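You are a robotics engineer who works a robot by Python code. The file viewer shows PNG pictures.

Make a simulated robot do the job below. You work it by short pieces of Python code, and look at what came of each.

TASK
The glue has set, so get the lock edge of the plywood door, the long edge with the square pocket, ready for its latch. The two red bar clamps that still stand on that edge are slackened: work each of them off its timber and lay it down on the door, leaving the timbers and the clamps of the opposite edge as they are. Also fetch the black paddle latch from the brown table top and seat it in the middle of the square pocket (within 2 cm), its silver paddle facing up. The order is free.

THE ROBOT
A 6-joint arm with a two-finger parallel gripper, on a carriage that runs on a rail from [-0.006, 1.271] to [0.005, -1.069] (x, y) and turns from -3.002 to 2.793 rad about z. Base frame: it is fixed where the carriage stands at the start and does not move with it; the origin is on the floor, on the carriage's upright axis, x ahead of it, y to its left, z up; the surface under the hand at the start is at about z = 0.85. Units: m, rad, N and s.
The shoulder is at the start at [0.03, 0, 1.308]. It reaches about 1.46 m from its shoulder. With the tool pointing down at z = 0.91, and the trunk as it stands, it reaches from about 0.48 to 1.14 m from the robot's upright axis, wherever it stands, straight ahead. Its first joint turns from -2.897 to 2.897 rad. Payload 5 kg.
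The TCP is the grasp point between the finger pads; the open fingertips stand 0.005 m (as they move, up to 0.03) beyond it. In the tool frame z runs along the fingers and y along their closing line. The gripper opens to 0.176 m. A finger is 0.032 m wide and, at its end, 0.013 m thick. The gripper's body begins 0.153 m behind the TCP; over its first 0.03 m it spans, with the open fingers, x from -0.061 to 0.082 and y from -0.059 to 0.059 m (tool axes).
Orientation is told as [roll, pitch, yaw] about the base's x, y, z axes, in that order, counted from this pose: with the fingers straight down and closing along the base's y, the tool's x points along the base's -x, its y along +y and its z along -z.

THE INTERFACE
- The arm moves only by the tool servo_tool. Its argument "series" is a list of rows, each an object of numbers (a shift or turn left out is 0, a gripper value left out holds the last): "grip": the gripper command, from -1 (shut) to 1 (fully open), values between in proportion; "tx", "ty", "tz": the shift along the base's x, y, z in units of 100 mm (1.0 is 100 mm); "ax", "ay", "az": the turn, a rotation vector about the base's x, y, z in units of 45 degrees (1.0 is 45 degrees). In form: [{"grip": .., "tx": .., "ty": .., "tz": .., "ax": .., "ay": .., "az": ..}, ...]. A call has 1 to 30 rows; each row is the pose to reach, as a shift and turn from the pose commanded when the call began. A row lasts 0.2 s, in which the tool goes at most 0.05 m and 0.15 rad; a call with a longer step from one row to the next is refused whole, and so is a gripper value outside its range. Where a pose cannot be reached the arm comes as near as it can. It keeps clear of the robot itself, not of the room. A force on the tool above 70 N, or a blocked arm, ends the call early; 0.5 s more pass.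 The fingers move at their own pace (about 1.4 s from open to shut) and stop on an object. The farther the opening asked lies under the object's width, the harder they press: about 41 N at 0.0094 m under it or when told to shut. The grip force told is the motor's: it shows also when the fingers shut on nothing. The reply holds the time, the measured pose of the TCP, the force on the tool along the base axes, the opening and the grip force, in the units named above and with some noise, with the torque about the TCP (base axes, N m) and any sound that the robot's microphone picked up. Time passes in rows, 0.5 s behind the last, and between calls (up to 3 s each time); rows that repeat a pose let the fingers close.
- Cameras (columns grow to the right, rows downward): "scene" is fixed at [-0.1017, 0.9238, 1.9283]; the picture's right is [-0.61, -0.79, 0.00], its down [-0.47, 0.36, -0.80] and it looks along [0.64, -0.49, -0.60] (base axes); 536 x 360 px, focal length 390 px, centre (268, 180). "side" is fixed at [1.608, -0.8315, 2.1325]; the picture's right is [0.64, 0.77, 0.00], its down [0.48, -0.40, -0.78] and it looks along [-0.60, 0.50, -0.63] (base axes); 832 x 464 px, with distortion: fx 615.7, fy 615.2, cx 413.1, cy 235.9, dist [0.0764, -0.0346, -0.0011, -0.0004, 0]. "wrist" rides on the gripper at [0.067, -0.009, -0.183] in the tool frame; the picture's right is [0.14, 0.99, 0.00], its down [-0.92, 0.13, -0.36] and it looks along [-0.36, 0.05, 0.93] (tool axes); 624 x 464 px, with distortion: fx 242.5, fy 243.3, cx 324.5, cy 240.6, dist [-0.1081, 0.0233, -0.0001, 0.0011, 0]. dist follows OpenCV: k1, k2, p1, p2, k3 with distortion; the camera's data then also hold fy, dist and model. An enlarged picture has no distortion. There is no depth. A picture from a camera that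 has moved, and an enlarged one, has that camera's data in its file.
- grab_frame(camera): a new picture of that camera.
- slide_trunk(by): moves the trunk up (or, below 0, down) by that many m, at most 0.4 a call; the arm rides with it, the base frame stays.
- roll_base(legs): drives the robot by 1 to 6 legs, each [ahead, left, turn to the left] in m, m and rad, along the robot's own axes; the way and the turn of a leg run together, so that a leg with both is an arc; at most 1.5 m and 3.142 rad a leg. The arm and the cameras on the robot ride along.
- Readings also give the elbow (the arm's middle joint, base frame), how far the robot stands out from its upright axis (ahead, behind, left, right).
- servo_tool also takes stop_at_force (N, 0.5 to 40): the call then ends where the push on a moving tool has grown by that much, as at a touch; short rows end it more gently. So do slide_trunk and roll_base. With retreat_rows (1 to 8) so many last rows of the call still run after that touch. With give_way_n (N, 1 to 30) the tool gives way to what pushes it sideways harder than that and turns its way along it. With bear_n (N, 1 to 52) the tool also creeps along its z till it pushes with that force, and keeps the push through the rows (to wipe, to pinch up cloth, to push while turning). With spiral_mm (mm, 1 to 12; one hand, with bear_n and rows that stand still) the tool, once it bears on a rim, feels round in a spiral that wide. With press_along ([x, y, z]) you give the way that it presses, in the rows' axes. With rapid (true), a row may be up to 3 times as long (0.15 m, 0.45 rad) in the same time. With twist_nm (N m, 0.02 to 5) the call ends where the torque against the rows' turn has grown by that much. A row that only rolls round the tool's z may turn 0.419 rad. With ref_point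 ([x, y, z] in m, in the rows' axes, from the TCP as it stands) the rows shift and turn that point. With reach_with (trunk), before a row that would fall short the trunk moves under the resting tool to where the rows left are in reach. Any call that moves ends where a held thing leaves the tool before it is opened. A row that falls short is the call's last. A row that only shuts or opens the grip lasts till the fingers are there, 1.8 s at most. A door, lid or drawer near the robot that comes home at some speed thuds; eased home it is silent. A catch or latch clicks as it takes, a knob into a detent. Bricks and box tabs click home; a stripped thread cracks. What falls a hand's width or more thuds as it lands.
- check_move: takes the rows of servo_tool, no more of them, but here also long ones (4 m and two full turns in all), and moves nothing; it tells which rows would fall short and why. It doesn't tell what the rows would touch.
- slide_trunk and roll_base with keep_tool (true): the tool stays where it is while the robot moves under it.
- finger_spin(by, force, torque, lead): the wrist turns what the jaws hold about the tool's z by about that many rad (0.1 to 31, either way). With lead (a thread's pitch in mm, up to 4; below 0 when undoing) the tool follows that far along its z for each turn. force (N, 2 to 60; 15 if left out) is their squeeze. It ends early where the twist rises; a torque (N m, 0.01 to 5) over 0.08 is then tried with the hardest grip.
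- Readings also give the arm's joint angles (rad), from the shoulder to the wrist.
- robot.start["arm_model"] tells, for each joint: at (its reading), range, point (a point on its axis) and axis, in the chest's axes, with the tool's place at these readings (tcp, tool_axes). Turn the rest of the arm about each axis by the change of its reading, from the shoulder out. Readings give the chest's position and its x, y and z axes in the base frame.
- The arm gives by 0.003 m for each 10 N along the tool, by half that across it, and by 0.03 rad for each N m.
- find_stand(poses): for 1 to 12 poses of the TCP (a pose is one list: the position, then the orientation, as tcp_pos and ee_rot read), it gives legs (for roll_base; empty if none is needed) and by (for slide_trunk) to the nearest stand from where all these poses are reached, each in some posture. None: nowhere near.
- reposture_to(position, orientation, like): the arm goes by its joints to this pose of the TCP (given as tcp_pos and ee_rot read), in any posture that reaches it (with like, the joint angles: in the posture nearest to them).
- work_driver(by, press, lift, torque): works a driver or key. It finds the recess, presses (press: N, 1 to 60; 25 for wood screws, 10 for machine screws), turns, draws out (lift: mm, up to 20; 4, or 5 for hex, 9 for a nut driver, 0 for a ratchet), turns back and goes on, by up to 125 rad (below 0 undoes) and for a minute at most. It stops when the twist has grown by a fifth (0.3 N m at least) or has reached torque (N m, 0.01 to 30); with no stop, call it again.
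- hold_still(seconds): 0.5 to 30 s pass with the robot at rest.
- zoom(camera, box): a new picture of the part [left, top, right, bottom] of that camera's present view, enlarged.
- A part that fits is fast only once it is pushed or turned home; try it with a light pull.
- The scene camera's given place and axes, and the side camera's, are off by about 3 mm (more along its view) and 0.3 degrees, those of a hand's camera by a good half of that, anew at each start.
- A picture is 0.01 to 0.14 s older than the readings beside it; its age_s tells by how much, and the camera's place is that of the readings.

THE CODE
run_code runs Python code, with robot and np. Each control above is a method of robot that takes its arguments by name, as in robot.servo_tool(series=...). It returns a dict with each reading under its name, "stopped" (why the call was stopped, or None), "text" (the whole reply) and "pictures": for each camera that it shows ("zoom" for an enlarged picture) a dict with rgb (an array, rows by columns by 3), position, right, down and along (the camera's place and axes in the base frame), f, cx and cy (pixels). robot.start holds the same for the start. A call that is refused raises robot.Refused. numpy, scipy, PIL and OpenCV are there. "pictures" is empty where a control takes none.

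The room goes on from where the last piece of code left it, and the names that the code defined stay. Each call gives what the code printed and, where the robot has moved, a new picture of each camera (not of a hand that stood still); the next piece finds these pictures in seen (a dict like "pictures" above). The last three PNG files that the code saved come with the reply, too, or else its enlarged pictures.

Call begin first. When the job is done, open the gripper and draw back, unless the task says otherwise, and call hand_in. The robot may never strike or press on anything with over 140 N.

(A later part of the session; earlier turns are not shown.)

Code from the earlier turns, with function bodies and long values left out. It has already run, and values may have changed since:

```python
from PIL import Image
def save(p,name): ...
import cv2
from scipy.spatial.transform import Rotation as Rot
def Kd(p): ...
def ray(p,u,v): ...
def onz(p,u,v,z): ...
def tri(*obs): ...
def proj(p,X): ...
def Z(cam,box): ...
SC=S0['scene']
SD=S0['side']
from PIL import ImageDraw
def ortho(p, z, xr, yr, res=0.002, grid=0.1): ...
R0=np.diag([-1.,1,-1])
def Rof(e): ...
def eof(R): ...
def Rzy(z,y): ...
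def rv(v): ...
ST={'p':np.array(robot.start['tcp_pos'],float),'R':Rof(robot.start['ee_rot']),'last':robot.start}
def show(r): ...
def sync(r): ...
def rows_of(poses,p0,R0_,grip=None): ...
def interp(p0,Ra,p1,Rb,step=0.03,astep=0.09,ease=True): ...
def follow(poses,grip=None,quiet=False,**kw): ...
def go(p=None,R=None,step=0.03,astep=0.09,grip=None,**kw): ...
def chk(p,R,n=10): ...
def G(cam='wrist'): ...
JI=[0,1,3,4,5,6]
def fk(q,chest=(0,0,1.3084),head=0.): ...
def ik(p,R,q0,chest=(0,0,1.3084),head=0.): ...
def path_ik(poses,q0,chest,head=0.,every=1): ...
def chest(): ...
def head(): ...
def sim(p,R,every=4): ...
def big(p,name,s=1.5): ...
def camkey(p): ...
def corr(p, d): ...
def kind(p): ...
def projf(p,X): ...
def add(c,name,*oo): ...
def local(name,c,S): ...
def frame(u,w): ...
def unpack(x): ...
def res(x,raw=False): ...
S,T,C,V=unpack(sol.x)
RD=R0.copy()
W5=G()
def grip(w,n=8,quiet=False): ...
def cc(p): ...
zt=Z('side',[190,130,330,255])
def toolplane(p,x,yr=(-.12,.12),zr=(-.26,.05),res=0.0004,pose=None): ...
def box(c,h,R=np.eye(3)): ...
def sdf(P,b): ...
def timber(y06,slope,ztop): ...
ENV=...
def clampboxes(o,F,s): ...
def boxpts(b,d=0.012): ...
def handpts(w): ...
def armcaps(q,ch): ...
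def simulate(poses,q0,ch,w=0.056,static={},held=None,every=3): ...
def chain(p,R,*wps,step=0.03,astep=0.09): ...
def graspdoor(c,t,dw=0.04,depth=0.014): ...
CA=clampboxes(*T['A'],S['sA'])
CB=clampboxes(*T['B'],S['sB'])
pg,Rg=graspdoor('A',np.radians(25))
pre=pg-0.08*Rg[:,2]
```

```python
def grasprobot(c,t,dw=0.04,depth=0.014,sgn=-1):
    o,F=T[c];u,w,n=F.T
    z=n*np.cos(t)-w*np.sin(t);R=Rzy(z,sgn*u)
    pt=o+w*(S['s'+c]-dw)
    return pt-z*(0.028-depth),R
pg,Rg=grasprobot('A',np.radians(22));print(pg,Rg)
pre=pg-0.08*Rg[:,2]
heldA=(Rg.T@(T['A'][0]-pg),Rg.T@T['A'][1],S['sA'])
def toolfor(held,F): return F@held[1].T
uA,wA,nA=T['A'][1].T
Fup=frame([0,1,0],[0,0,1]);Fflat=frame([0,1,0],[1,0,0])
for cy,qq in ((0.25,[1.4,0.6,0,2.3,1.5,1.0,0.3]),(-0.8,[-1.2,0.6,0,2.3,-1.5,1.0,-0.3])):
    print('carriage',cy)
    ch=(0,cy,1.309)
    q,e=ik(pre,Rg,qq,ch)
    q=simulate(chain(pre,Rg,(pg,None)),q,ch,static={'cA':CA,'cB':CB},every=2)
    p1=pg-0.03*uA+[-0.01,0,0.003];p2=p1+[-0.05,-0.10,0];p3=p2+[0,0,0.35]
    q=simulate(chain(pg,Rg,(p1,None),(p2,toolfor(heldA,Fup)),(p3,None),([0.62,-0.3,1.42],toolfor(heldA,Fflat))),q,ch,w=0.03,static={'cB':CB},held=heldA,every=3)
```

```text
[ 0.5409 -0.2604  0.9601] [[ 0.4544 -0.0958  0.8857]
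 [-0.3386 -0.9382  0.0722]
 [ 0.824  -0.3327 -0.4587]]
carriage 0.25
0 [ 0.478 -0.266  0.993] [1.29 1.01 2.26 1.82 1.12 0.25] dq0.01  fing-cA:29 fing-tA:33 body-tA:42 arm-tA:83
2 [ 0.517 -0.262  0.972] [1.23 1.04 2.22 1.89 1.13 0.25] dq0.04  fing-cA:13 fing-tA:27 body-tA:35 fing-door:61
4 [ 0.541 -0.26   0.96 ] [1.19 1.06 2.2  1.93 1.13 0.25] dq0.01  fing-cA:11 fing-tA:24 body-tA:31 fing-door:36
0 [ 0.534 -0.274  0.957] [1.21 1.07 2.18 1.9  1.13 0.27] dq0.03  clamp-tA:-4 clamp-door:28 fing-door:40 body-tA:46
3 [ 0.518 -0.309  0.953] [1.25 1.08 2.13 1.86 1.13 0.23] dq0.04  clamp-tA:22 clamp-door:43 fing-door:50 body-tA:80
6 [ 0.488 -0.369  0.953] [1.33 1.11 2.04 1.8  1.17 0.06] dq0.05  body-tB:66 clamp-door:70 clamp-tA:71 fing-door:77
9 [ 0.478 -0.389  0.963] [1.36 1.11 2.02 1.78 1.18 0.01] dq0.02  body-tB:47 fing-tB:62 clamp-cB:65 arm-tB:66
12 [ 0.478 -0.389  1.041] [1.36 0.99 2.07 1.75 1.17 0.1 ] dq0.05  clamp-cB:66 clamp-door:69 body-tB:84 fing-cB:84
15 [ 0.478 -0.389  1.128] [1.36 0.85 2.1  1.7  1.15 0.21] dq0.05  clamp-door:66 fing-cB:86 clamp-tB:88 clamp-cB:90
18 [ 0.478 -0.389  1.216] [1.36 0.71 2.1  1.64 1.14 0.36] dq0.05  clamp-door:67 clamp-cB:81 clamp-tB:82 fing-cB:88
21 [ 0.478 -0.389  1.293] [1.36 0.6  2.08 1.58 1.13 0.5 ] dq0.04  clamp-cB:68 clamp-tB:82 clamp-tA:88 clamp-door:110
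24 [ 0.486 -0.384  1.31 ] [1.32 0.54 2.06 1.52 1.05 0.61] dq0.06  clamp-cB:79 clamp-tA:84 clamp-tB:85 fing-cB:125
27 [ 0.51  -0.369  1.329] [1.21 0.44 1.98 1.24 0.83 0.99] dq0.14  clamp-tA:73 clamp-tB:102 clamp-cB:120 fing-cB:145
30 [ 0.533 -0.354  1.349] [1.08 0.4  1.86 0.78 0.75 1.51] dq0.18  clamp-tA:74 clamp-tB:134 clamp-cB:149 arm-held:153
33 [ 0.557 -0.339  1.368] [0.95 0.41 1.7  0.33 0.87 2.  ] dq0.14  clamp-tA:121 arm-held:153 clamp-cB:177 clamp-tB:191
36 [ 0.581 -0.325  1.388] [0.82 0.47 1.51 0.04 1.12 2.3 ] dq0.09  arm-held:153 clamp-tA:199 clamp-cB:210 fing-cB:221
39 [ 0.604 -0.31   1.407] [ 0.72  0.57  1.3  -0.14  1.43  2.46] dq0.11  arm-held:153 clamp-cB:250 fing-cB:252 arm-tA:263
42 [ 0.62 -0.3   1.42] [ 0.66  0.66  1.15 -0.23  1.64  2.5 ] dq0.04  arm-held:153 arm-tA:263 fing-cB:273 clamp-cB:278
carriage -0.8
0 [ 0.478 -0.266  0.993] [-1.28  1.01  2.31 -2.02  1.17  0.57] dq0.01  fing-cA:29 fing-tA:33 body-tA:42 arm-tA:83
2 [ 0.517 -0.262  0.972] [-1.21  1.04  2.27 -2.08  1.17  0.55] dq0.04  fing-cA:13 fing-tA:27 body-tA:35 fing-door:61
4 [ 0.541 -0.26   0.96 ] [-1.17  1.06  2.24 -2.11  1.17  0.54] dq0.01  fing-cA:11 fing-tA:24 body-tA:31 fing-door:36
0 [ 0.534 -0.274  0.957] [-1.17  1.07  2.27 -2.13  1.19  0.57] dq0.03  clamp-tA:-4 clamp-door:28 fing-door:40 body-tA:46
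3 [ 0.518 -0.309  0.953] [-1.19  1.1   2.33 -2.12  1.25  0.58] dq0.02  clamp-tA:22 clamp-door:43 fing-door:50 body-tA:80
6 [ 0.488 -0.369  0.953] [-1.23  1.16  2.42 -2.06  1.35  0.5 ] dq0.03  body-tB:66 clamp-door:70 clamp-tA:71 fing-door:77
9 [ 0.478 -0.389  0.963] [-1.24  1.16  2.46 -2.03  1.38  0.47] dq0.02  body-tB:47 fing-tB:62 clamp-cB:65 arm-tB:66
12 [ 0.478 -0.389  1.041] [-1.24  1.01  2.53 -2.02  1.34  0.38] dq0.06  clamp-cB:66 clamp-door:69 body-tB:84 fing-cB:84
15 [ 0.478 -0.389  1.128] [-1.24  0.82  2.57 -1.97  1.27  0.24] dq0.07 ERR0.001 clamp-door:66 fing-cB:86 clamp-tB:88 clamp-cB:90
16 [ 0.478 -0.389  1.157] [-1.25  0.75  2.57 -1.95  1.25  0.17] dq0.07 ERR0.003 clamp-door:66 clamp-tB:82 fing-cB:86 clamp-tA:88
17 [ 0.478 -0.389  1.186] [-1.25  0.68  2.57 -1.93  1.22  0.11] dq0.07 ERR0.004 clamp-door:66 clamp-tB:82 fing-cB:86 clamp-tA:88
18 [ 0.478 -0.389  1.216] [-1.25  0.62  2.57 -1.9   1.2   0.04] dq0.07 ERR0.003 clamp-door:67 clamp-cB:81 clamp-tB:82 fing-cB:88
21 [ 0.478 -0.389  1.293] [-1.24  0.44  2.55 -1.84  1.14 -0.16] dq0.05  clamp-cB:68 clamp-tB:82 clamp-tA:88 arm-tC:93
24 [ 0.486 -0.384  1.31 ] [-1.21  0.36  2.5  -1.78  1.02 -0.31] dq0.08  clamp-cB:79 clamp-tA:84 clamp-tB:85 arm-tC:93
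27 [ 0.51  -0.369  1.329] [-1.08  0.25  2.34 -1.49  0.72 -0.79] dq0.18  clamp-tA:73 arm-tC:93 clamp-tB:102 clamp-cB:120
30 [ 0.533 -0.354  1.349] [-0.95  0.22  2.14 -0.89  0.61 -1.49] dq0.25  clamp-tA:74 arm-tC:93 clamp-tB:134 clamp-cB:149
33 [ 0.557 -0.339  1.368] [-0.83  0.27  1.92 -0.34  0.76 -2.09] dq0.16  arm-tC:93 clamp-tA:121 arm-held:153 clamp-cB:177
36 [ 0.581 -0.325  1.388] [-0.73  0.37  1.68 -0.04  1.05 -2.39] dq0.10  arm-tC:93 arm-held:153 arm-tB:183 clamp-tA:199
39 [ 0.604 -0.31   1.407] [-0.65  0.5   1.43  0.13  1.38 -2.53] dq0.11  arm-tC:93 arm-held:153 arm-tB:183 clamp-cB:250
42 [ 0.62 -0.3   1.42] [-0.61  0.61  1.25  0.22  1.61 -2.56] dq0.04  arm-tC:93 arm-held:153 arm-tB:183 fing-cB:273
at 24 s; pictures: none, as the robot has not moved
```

```python
r=go([0.6,-0.36,1.45],rv([0,0,-np.pi/2])@RD,astep=0.12)
r=robot.roll_base(legs=[[0,0.10,0]],keep_tool=True);show(r);sync(r);print(r['robot x, y, heading'],r['chest position'])
RDf=rv([0,0,np.pi])@RD
pre2=pg-0.13*Rg[:,2]
poses=chain(ST['p'],ST['R'],([0.45,-0.30,1.42],rv([0,0,-np.pi*0.99])@RD),([0.41,-0.29,1.25],Rg),(pre2,None))
q=simulate(poses,ST['last']['joint angles'],chest(),static={'cA':CA,'cB':CB},every=3)
```

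```text
t 27.4 stop None p [ 0.6001 -0.3604  1.4489] rot [ 0.003  0.001 -1.572] F [-0.5, 0.5, 0.6] M [-0.05, -0.03, -0.02] w 0.0559 g 0.0 q [0.73, 0.414, 0.0, 1.471, 0.002, 1.253, 0.841]
   > joints allow a turn about the tool's z of: [2.094, -3.84]
t 30.3 stop None p [ 0.5991 -0.3612  1.4488] rot [ 0.001  0.001 -1.57 ] F [-0.5, 0.3, -0.3] M [-0.04, -0.02, 0.02] w 0.0559 g 0.0 q [0.817, 0.527, 0.0, 1.274, 0.002, 1.339, 0.75]
[0.0018, 0.2499, -0.003] [-0.0019, 0.2468, 1.3087]
0 [ 0.596 -0.36   1.448] [0.82 0.52 1.29 0.   1.33 0.78] dq0.03  fing-cA:172 fing-cB:258 arm-tA:262 body-cA:350
3 [ 0.574 -0.351  1.444] [0.83 0.49 1.36 0.   1.3  1.  ] dq0.08  fing-cA:169 fing-cB:262 arm-tA:262 body-cA:345
6 [ 0.549 -0.341  1.439] [0.85 0.45 1.43 0.   1.26 1.24] dq0.08  fing-cA:163 fing-cB:253 arm-tA:262 body-cA:340
9 [ 0.525 -0.331  1.434] [0.86 0.42 1.5  0.   1.22 1.48] dq0.08  fing-cA:158 fing-cB:246 arm-tA:262 body-cA:336
12 [ 0.5  -0.32  1.43] [0.88 0.38 1.57 0.   1.19 1.72] dq0.08  fing-cA:157 fing-cB:246 arm-tA:262 body-cA:331
15 [ 0.475 -0.31   1.425] [0.89 0.35 1.63 0.   1.16 1.96] dq0.08  fing-cA:164 fing-cB:253 arm-tA:262 body-cA:328
18 [ 0.453 -0.301  1.421] [0.91 0.32 1.68 0.   1.14 2.17] dq0.05  fing-cA:177 fing-cB:258 arm-tA:262 body-cA:328
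21 [ 0.447 -0.299  1.407] [0.95 0.31 1.74 0.09 1.06 2.14] dq0.06  fing-cA:170 fing-cB:251 arm-tA:262 body-cA:323
24 [ 0.438 -0.297  1.368] [1.08 0.29 1.89 0.42 0.9  1.87] dq0.12  fing-cA:148 fing-cB:229 arm-tA:262 body-cA:307
27 [ 0.428 -0.295  1.328] [1.21 0.33 2.04 0.83 0.84 1.48] dq0.14  fing-cA:134 fing-cB:212 arm-tA:262 fing-tA:283
30 [ 0.419 -0.292  1.289] [1.32 0.41 2.17 1.22 0.91 1.07] dq0.13  fing-cA:130 fing-cB:201 fing-tA:250 arm-tA:262
33 [ 0.411 -0.29   1.254] [1.41 0.54 2.27 1.46 1.07 0.77] dq0.07  fing-cA:131 fing-cB:196 fing-tA:223 arm-tA:262
36 [ 0.412 -0.287  1.221] [1.41 0.6  2.29 1.52 1.09 0.67] dq0.04  fing-cA:122 fing-tA:191 fing-cB:194 body-tA:237
39 [ 0.418 -0.28   1.135] [1.4  0.75 2.31 1.62 1.09 0.47] dq0.06  fing-cA:108 fing-tA:110 body-tA:158 arm-tA:196
42 [ 0.424 -0.272  1.049] [1.39 0.91 2.3  1.71 1.1  0.31] dq0.05  fing-tA:49 body-tA:86 fing-cA:89 arm-tA:125
44 [ 0.426 -0.27   1.02 ] [1.38 0.96 2.29 1.73 1.11 0.26] dq0.02  fing-tA:40 body-tA:62 fing-cA:84 arm-tA:104
at 30 s; pictures: scene, wrist, side
```

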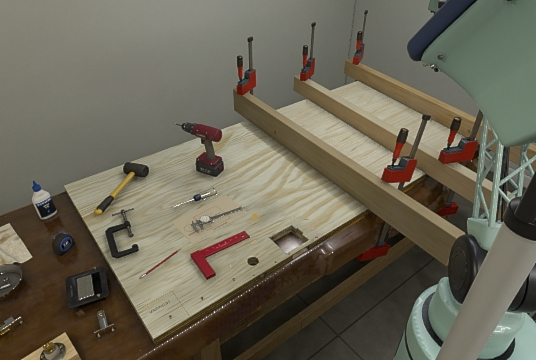

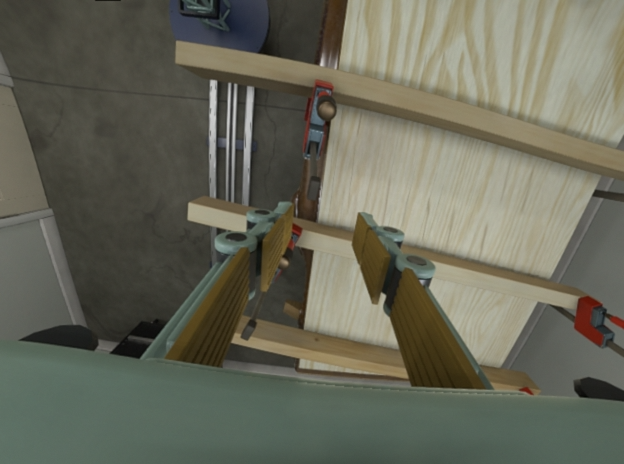

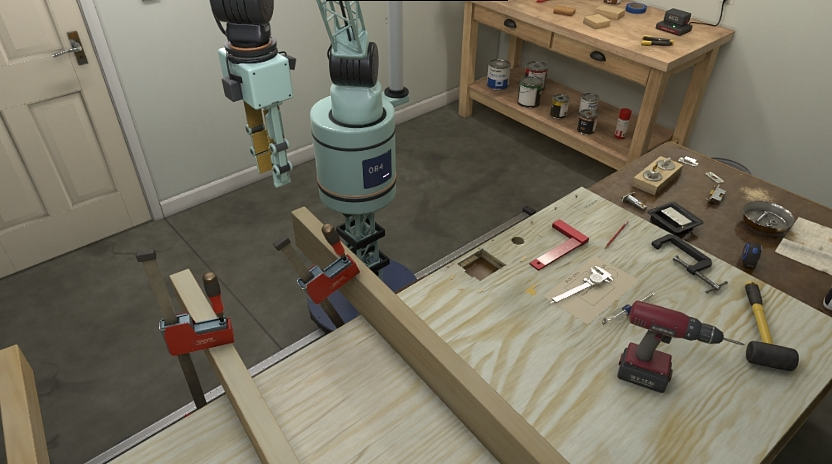

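```python
def overlay(p,bs,name,s=1,extra=None):
    im=Image.fromarray(p['rgb']).resize((int(p['rgb'].shape[1]*s),int(p['rgb'].shape[0]*s)),Image.LANCZOS);D=ImageDraw.Draw(im,'RGBA');q=cc(p)
    for b in bs:
        V_=np.array([[i,j,k] for i in(-1,1) for j in(-1,1) for k in(-1,1)])*b[1]@b[2].T+b[0]
        for i in range(8):
            for j in range(i):
                if bin(i^j).count('1')==1:
                    L=np.linspace(V_[i],V_[j],12);L=L[(L-q['position'])@q['along']>0.03]
                    if len(L)>1: D.line([tuple(x) for x in (proj(q,L)+0.5)*s-0.5],fill=(0,255,0,160))
    if extra is not None:
        for x in (proj(q,extra)+.5)*s-.5: D.ellipse([x[0]-2,x[1]-2,x[0]+2,x[1]+2],fill=(0,255,255,255))
    im.save(name)
r=follow(poses)
W6=Z('wrist',[200,100,460,294])
overlay(W6,CA,'ov.png',1.6)
```

```text
t 40.3 stop None p [ 0.4262 -0.27    1.02  ] rot [-0.628  0.97   2.5  ] F [0.1, 0.9, -0.1] M [0.03, -0.06, 0.0] w 0.0559 g 0.0 q [1.382, 0.958, 0.0, 2.292, 1.73, 1.11, 0.262]
   > joints allow a turn about the tool's z of: [2.618, -3.142]
at 40 s; pictures: scene, wrist, side, ov.png
```

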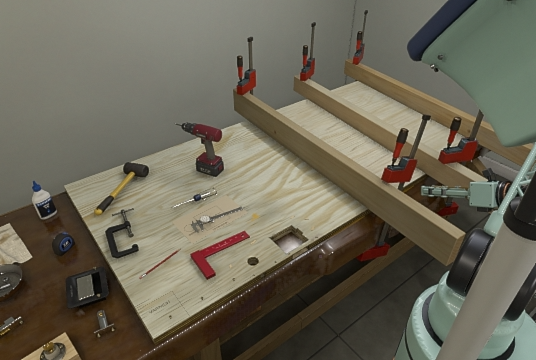

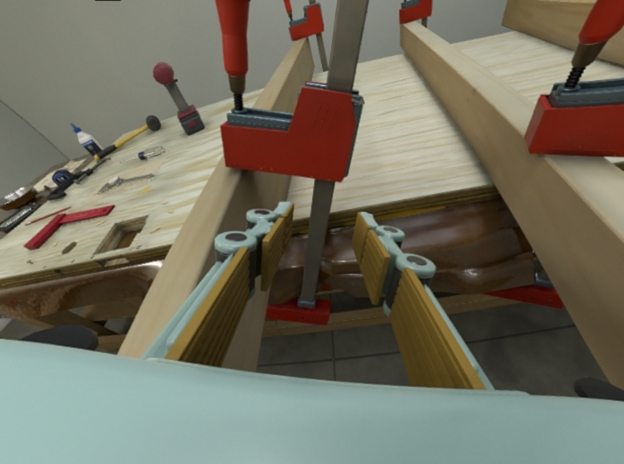

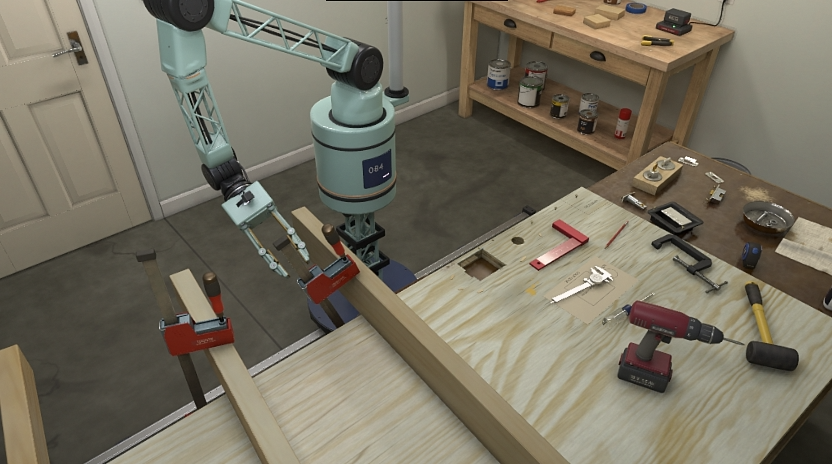

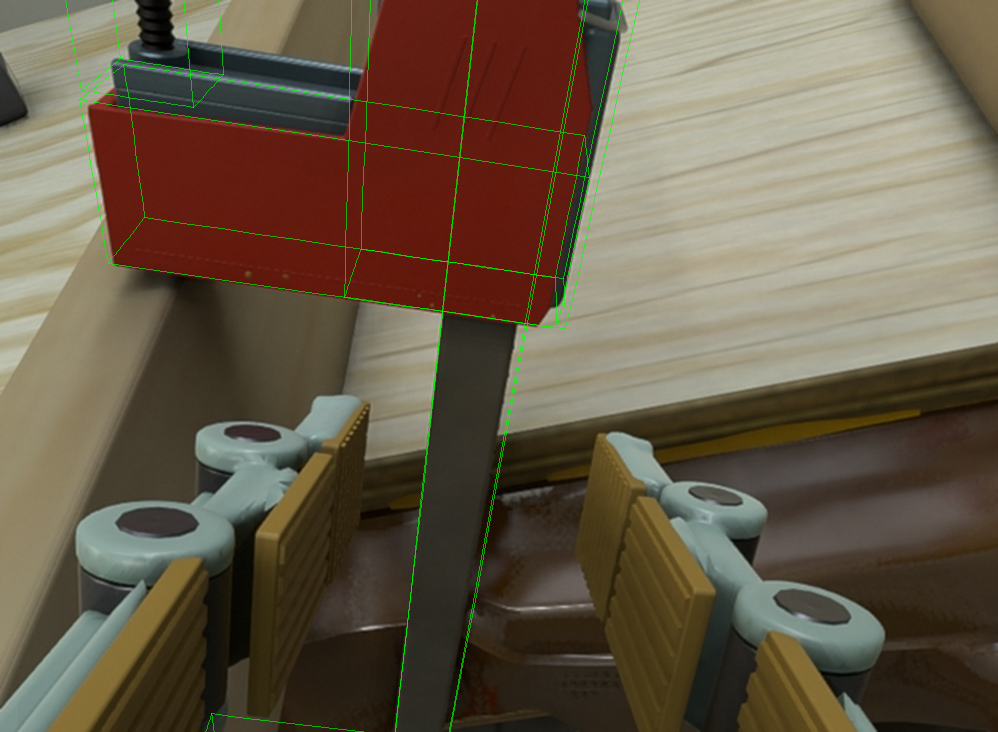

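```python
pgA=pg+0.001*uA;RgA=Rg
r=go(pgA-0.05*Rg[:,2],step=0.02,quiet=True)
r=go(pgA,step=0.01,stop_at_force=6)
r=robot.hold_still(seconds=1);show(r);F0=np.array(r['contact_force']);M0=np.array(r['moment'])
W7=Z('wrist',[240,130,420,264]);overlay(W7,CA,'ov.png',1.4)
S7=Z('side',[270,260,360,340]);overlay(S7,CA[:1],'ov2.png',1)
```

```text
t 44.5 stop None p [ 0.5429 -0.2607  0.9619] rot [-0.625  0.967  2.503] F [1.0, -0.2, -0.5] M [0.0, -0.03, 0.0] w 0.0559 g 0.0 q [1.182, 1.059, 0.0, 2.204, 1.934, 1.133, 0.253]
   > joints allow a turn about the tool's z of: [2.618, -3.142]
t 45.5 stop None p [ 0.5425 -0.2606  0.9621] rot [-0.624  0.967  2.503] F [-0.3, -0.3, -0.6] M [-0.01, -0.01, -0.03] w 0.0559 g 0.1 q [1.182, 1.059, 0.0, 2.206, 1.936, 1.133, 0.251]
   > mean force: [0.12, 0.2, 0.07]
at 46 s; pictures: scene, wrist, side, ov.png, ov2.png
```

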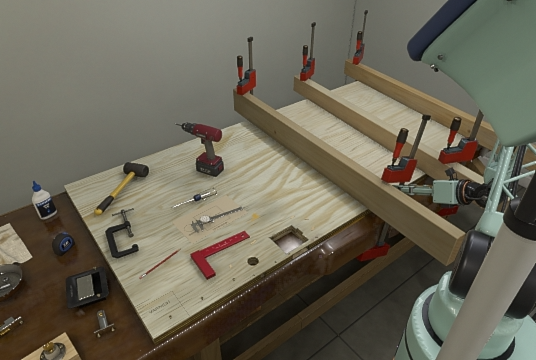

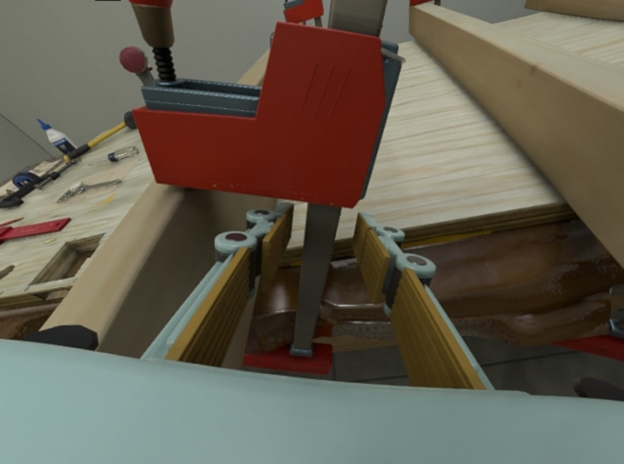

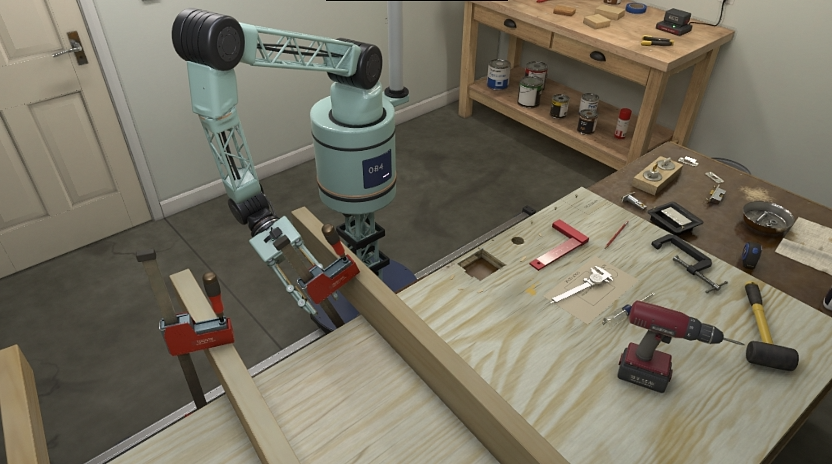

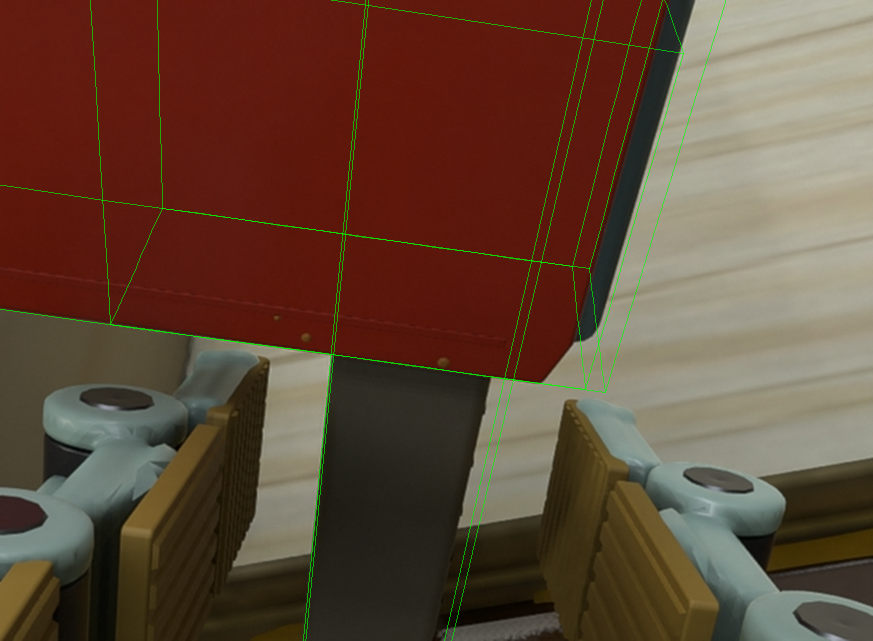

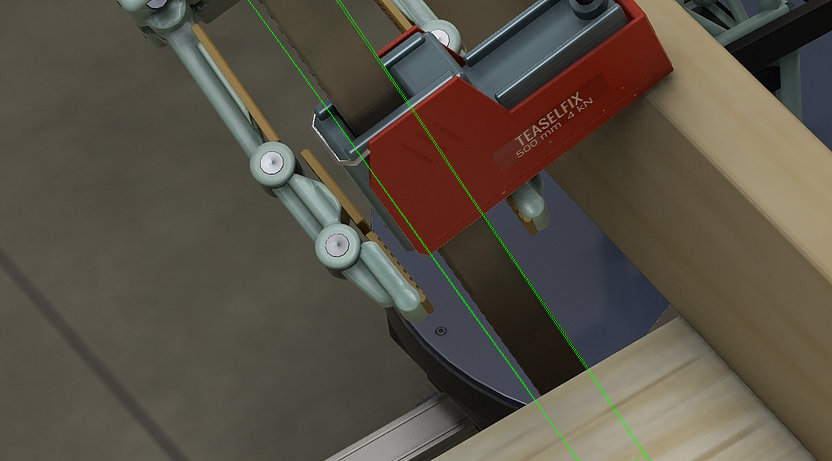

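```python
r=go(pgA+0.001*uA+0.001*Rg[:,2],quiet=True)
r=robot.servo_tool(series=[{'grip':w/0.088-1} for w in (0.045,0.036,0.030,0.026,0.022,0.016,0.008,0,0,0,0)]);show(r);ST['last']=r
W8=Z('wrist',[240,150,420,284]);overlay(W8,CA,'ov.png',1.4)
S8=Z('side',[270,260,360,340]);overlay(S8,CA[:1],'ov2.png',1)
```

```text
t 49.7 stop None p [ 0.5425 -0.2589  0.959 ] rot [-0.63   0.964  2.497] F [-0.5, -1.3, 0.0] M [0.43, 0.29, 0.02] w 0.0266 g 39.7 q [1.178, 1.059, 0.0, 2.208, 1.937, 1.134, 0.257]
   > mean force: [-0.37, -0.37, 0.01]
   > joints allow a turn about the tool's z of: [2.618, -3.142]
at 50 s; pictures: scene, wrist, side, ov.png, ov2.png
```

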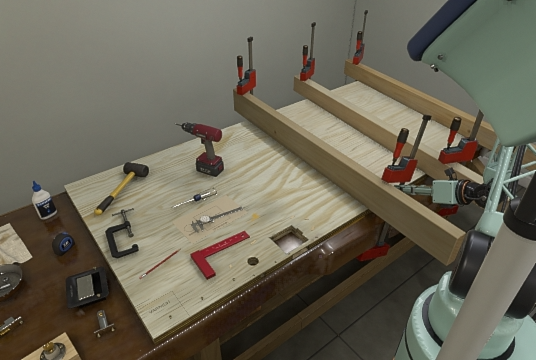

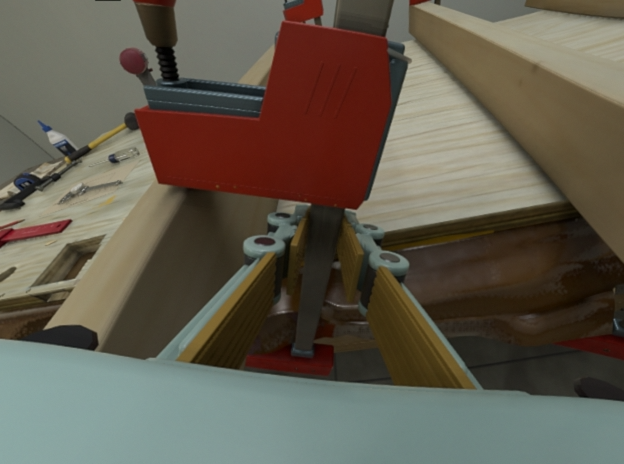

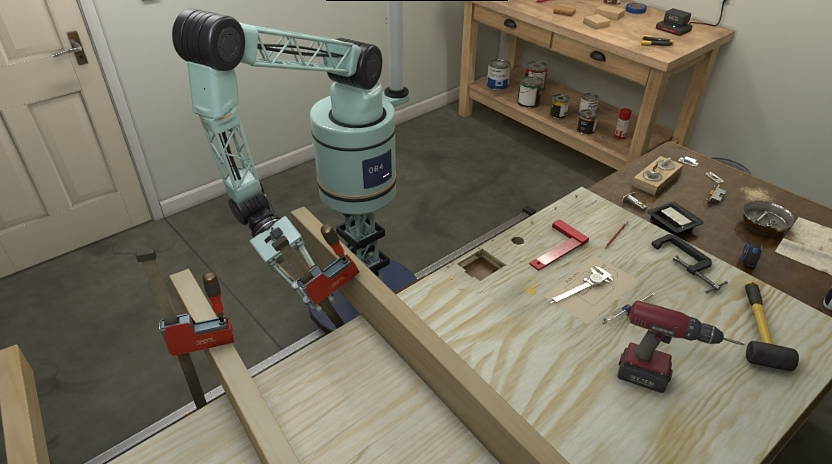

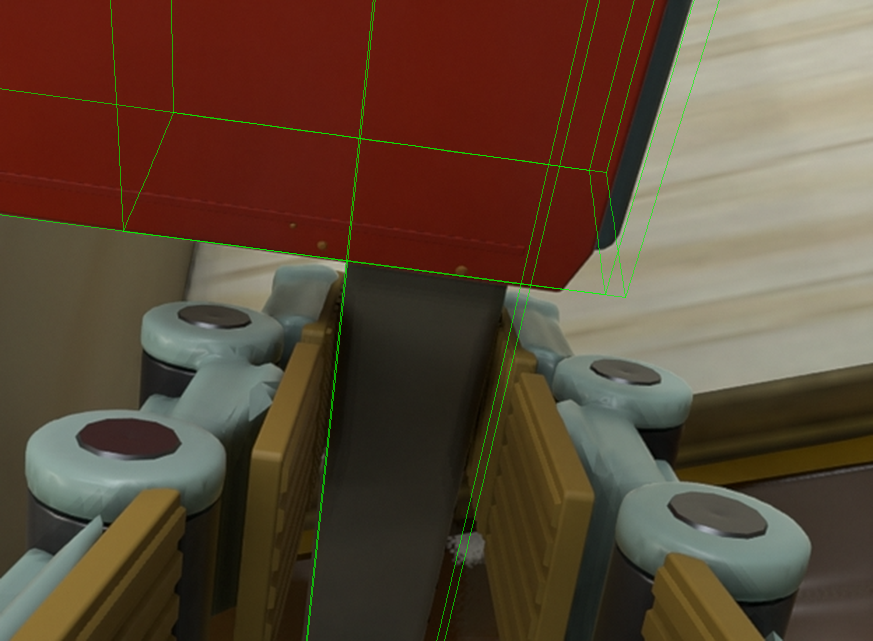

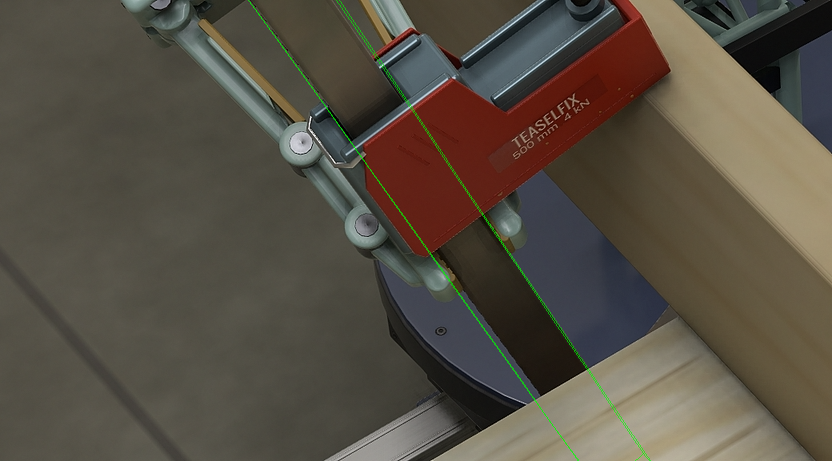

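```python
def FM(n=4):
    r=robot.servo_tool(series=[{}]*n);ST['last']=r
    return r
def brief(r): print('p',np.array(r['tcp_pos']),'F',r.get('mean force',r['contact_force']),'M',r['moment'],'w',r['width'],r['stopped'] or '')
pA0=ST['p'].copy()
heldA=(RgA.T@(T['A'][0]+0.002*uA-pA0),RgA.T@T['A'][1],S['sA'])
for k in range(1,5):
    r=go(pA0+k*(0.002*wA-0.0015*uA),quiet=True);r=FM();brief(r)
    if np.linalg.norm(r['contact_force'])>25: break
print(r.keys())
```

```text
p [ 0.5426 -0.259   0.9589] F [-1.11, 3.59, -5.01] M [0.29, -0.07, -0.11] w 0.0266 
p [ 0.5424 -0.2626  0.9618] F [-2.22, 2.33, -6.66] M [0.0, 0.04, 0.0] w 0.0266 
p [ 0.5415 -0.2629  0.9613] F [-4.17, 3.63, -11.32] M [-0.07, 0.2, -0.11] w 0.0266 
p [ 0.5423 -0.2659  0.9624] F [-6.63, 4.77, -14.17] M [-0.03, 0.59, -0.05] w 0.0266 
dict_keys(['stopped', 'text', 'time', 'tcp_pos', 'ee_rot', 'contact_force', 'mean force', 'moment', 'width', 'gripper_force', 'joint angles', 'elbow', "joints allow a turn about the tool's z of", 'trunk travel left (down, up)', 'robot x, y, heading', 'stands out', 'chest position', 'chest axes', 'pictures'])
at 55 s; pictures: scene, wrist, side
```

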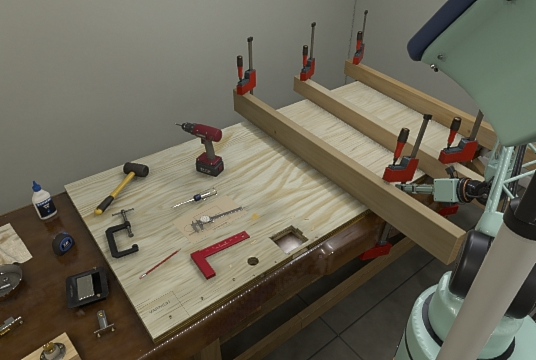

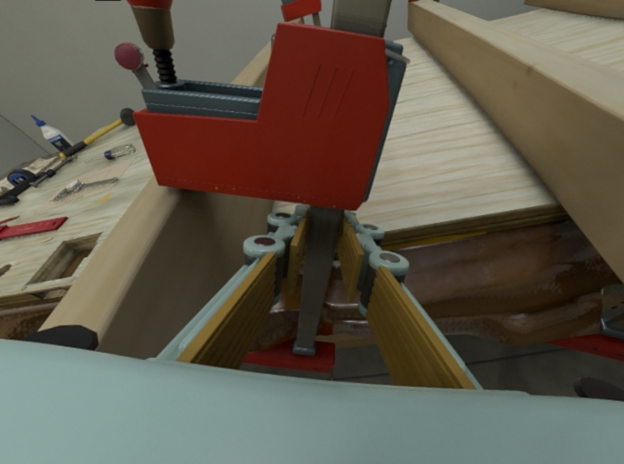

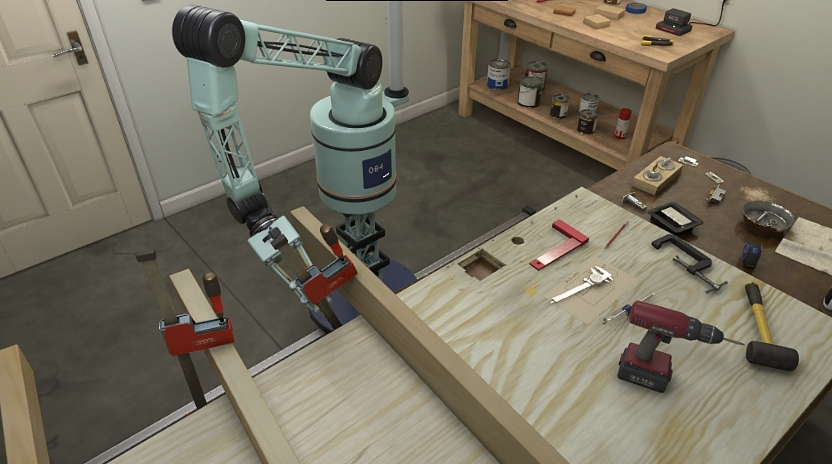

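```python
for k in range(1,5):
    r=go(pA0+0.005*wA-(0.006+0.004*k)*uA+np.array([-0.0015*k,0,0]),quiet=True);r=FM();brief(r)
    if np.linalg.norm(r['contact_force'])>25: break
W9=G()
sz=Z('scene',[345,175,475,265])
```

```text
p [ 0.5396 -0.2691  0.9595] F [-2.87, 2.44, -8.57] M [0.11, 0.24, 0.04] w 0.0266 
p [ 0.5383 -0.2728  0.9589] F [-1.88, 2.58, -2.83] M [-0.14, -0.04, -0.03] w 0.0266 
p [ 0.5354 -0.2774  0.9582] F [-0.5, 0.7, -3.41] M [-0.1, 0.06, -0.05] w 0.0266 
p [ 0.5357 -0.2815  0.9534] F [-0.81, -0.97, -15.21] M [-0.99, 0.44, 0.15] w 0.0275
at 61 s; pictures: scene, wrist, side, 087_zoom.png
```

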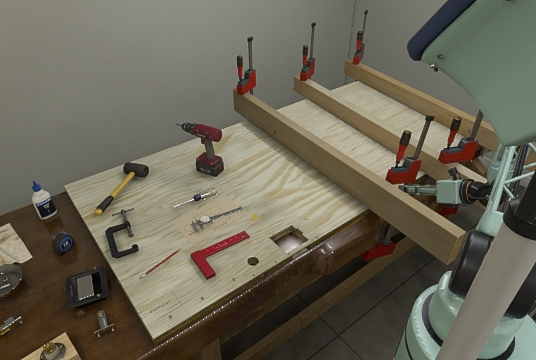

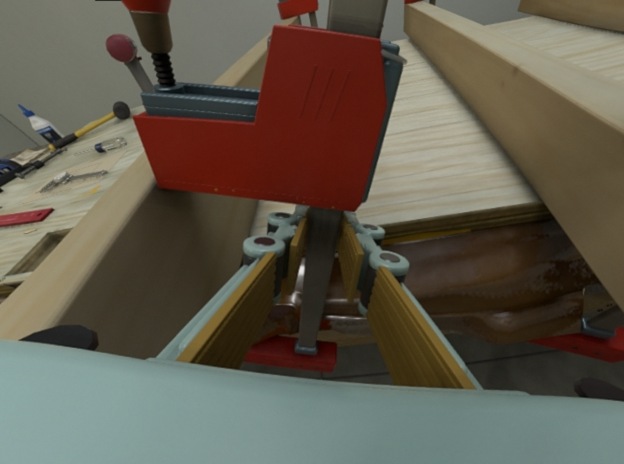

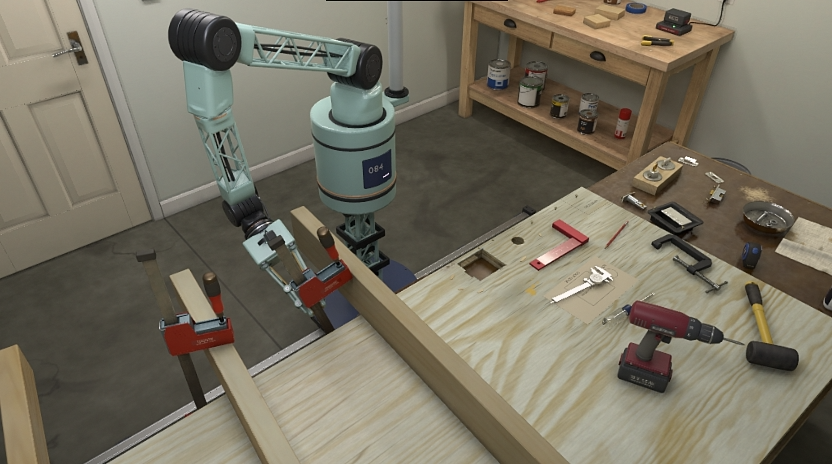

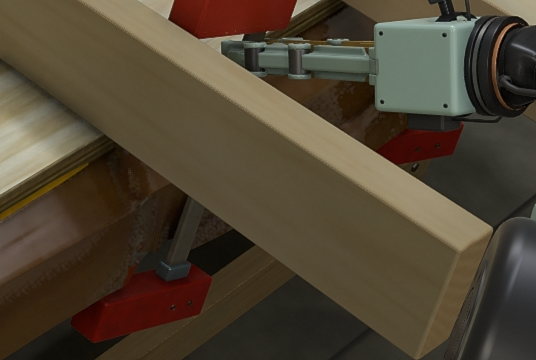

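```python
pa,Ra=ST['p'].copy(),ST['R'].copy()
pb=np.array([0.49,-0.355,0.95]);Rb=toolfor(heldA,Fup)
w_=Rot.from_matrix(Rb@Ra.T).as_rotvec()
for t in (0.12,0.25,0.5,0.75,1.0):
    r=go(pa+(pb-pa)*t,rv(w_*t)@Ra,step=0.008,astep=0.03,quiet=True);r=FM();brief(r)
    if np.linalg.norm(np.array(r['mean force'])-[0,0,-15])>7: break
```

```text
p [ 0.5299 -0.2904  0.9546] F [-0.2, -0.03, -14.99] M [-1.48, 0.2, -0.08] w 0.0275 
p [ 0.5237 -0.301   0.9525] F [-0.09, -0.01, -14.91] M [-1.65, 0.18, -0.25] w 0.0275 
p [ 0.5142 -0.3202  0.9507] F [0.21, -0.59, -14.77] M [-1.72, 0.16, -0.29] w 0.0275 
p [ 0.5026 -0.3364  0.948 ] F [0.26, 0.05, -14.88] M [-0.04, 0.57, 0.33] w 0.0275 
p [ 0.4909 -0.3569  0.9481] F [0.34, -0.17, -15.01] M [-1.25, 0.23, -0.35] w 0.0267
at 73 s; pictures: scene, wrist, side
```

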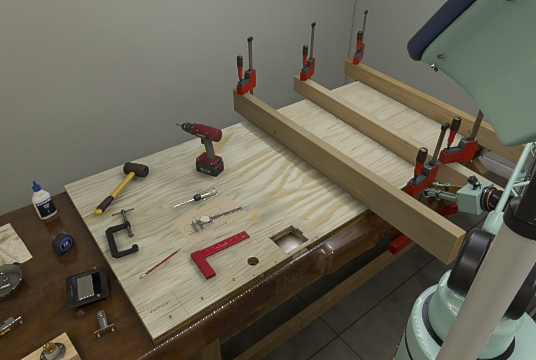

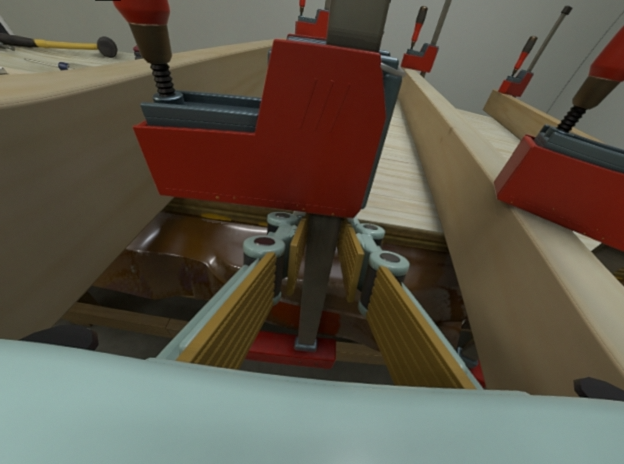

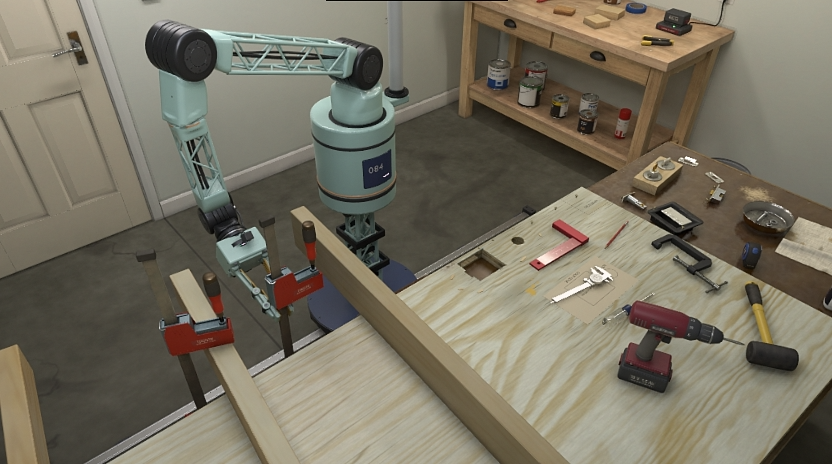

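```python
for k in range(5):
    r=robot.hold_still(seconds=0.5);brief(r)
ST['last']=r
def heldboxes(held):
    p=np.array(ST['last']['tcp_pos']);R=Rof(ST['last']['ee_rot'])
    return clampboxes(p+R@held[0],R@held[1],held[2])
W10=Z('wrist',[100,10,580,367]);overlay(W10,heldboxes(heldA),'ov.png',1.4)
S10=Z('side',[220,200,350,370]);overlay(S10,heldboxes(heldA),'ov2.png',1.3)
```

```text
p [ 0.4908 -0.3568  0.9479] F [0.26, -0.14, -14.91] M [-1.15, 0.25, -0.25] w 0.0271 
p [ 0.4914 -0.355   0.9476] F [-0.04, 0.37, -15.28] M [-0.79, 0.28, -0.08] w 0.0271 
p [ 0.4919 -0.3542  0.9458] F [0.01, 0.24, -14.84] M [-0.35, 0.36, 0.11] w 0.0271 
p [ 0.492  -0.3537  0.9455] F [-0.31, 0.2, -14.78] M [-0.16, 0.47, 0.3] w 0.0271 
p [ 0.492  -0.354   0.9455] F [0.0, 0.32, -15.28] M [-0.15, 0.51, 0.23] w 0.0267
at 76 s; pictures: scene, wrist, side, ov.png, ov2.png
```

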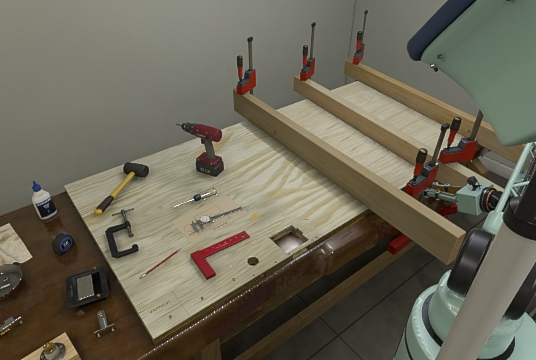

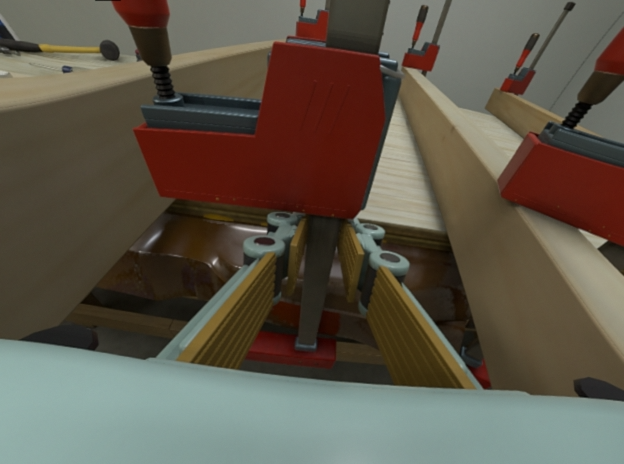

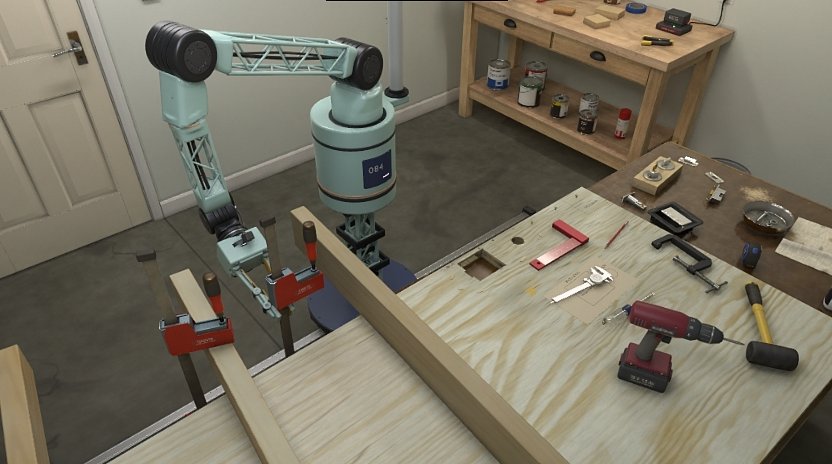

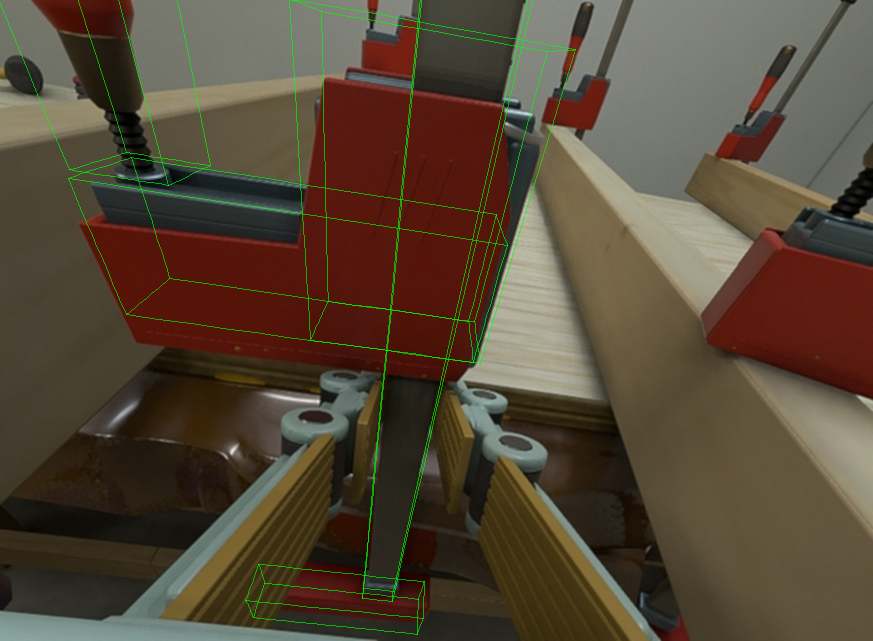

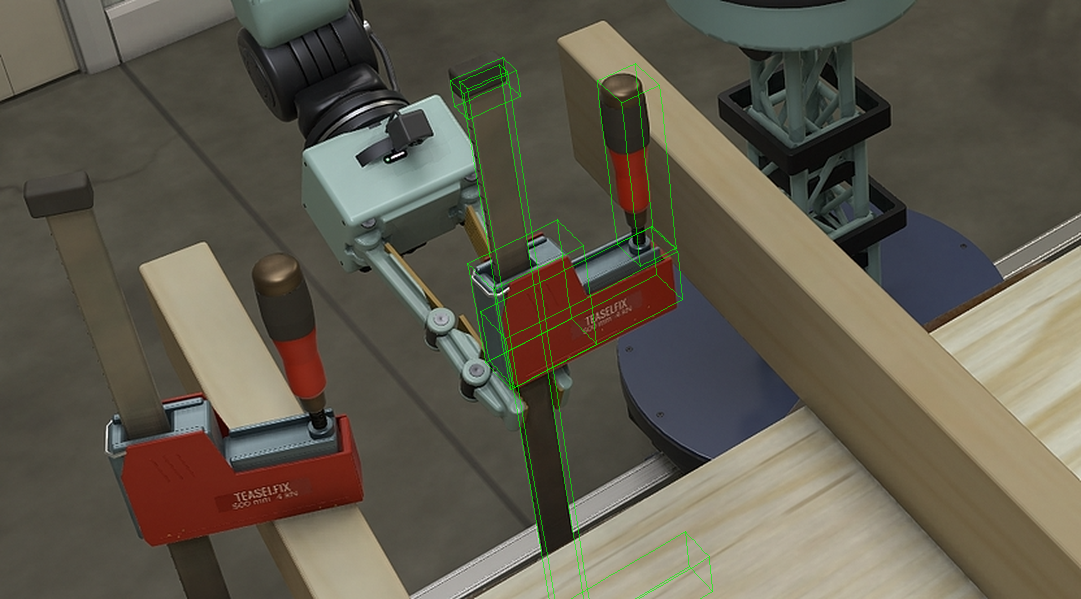

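```python
D_=[]
for s in (0.55,0.62,0.7,0.58,0.66,0.53,0.61,0.57):
    r=robot.hold_still(seconds=s);D_.append([r['time'],*r['moment'],*r['ee_rot'],r['width']]);print(np.array(D_[-1]),r['contact_force'],r['joint angles'][4:])
ST['last']=r
print(np.mean(D_,0))
W11=Z('wrist',[100,10,580,367]);overlay(W11,heldboxes(heldA),'ov.png',1.4)
```

```text
[76.6    -1.1     0.32   -0.15    0.057   1.176  -3.088   0.0267] [-0.8, -1.5, -14.3] [1.852, 1.192, -0.087]
[77.2   -0.88   0.28  -0.11   0.092  1.178 -3.065  0.027] [-0.3, 0.5, -14.4] [1.874, 1.201, -0.115]
[77.9    -0.61    0.4     0.09    0.025   1.174  -3.114   0.0269] [-0.7, -1.6, -15.3] [1.843, 1.189, -0.072]
[78.5   -1.22   0.21  -0.29   0.086  1.177 -3.067  0.027] [1.1, -1.9, -14.3] [1.868, 1.199, -0.108]
[79.2   -0.16   0.49   0.24   0.024  1.173 -3.115  0.027] [-0.5, 1.4, -15.8] [1.847, 1.192, -0.075]
[79.7   -0.48   0.44   0.17   0.021  1.172 -3.115  0.027] [0.1, -1.2, -15.0] [1.843, 1.189, -0.07]
[80.3   -1.18   0.26  -0.29   0.078  1.176 -3.071  0.027] [1.1, -1.6, -14.5] [1.864, 1.197, -0.103]
[80.9    -0.45    0.33    0.04    0.076   1.178  -3.075   0.0272] [-0.1, 0.8, -15.1] [1.869, 1.201, -0.108]
[78.7875 -0.76    0.3413 -0.0375  0.0574  1.1755 -3.0888  0.027 ]
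at 81 s; pictures: scene, wrist, side, ov.png
```

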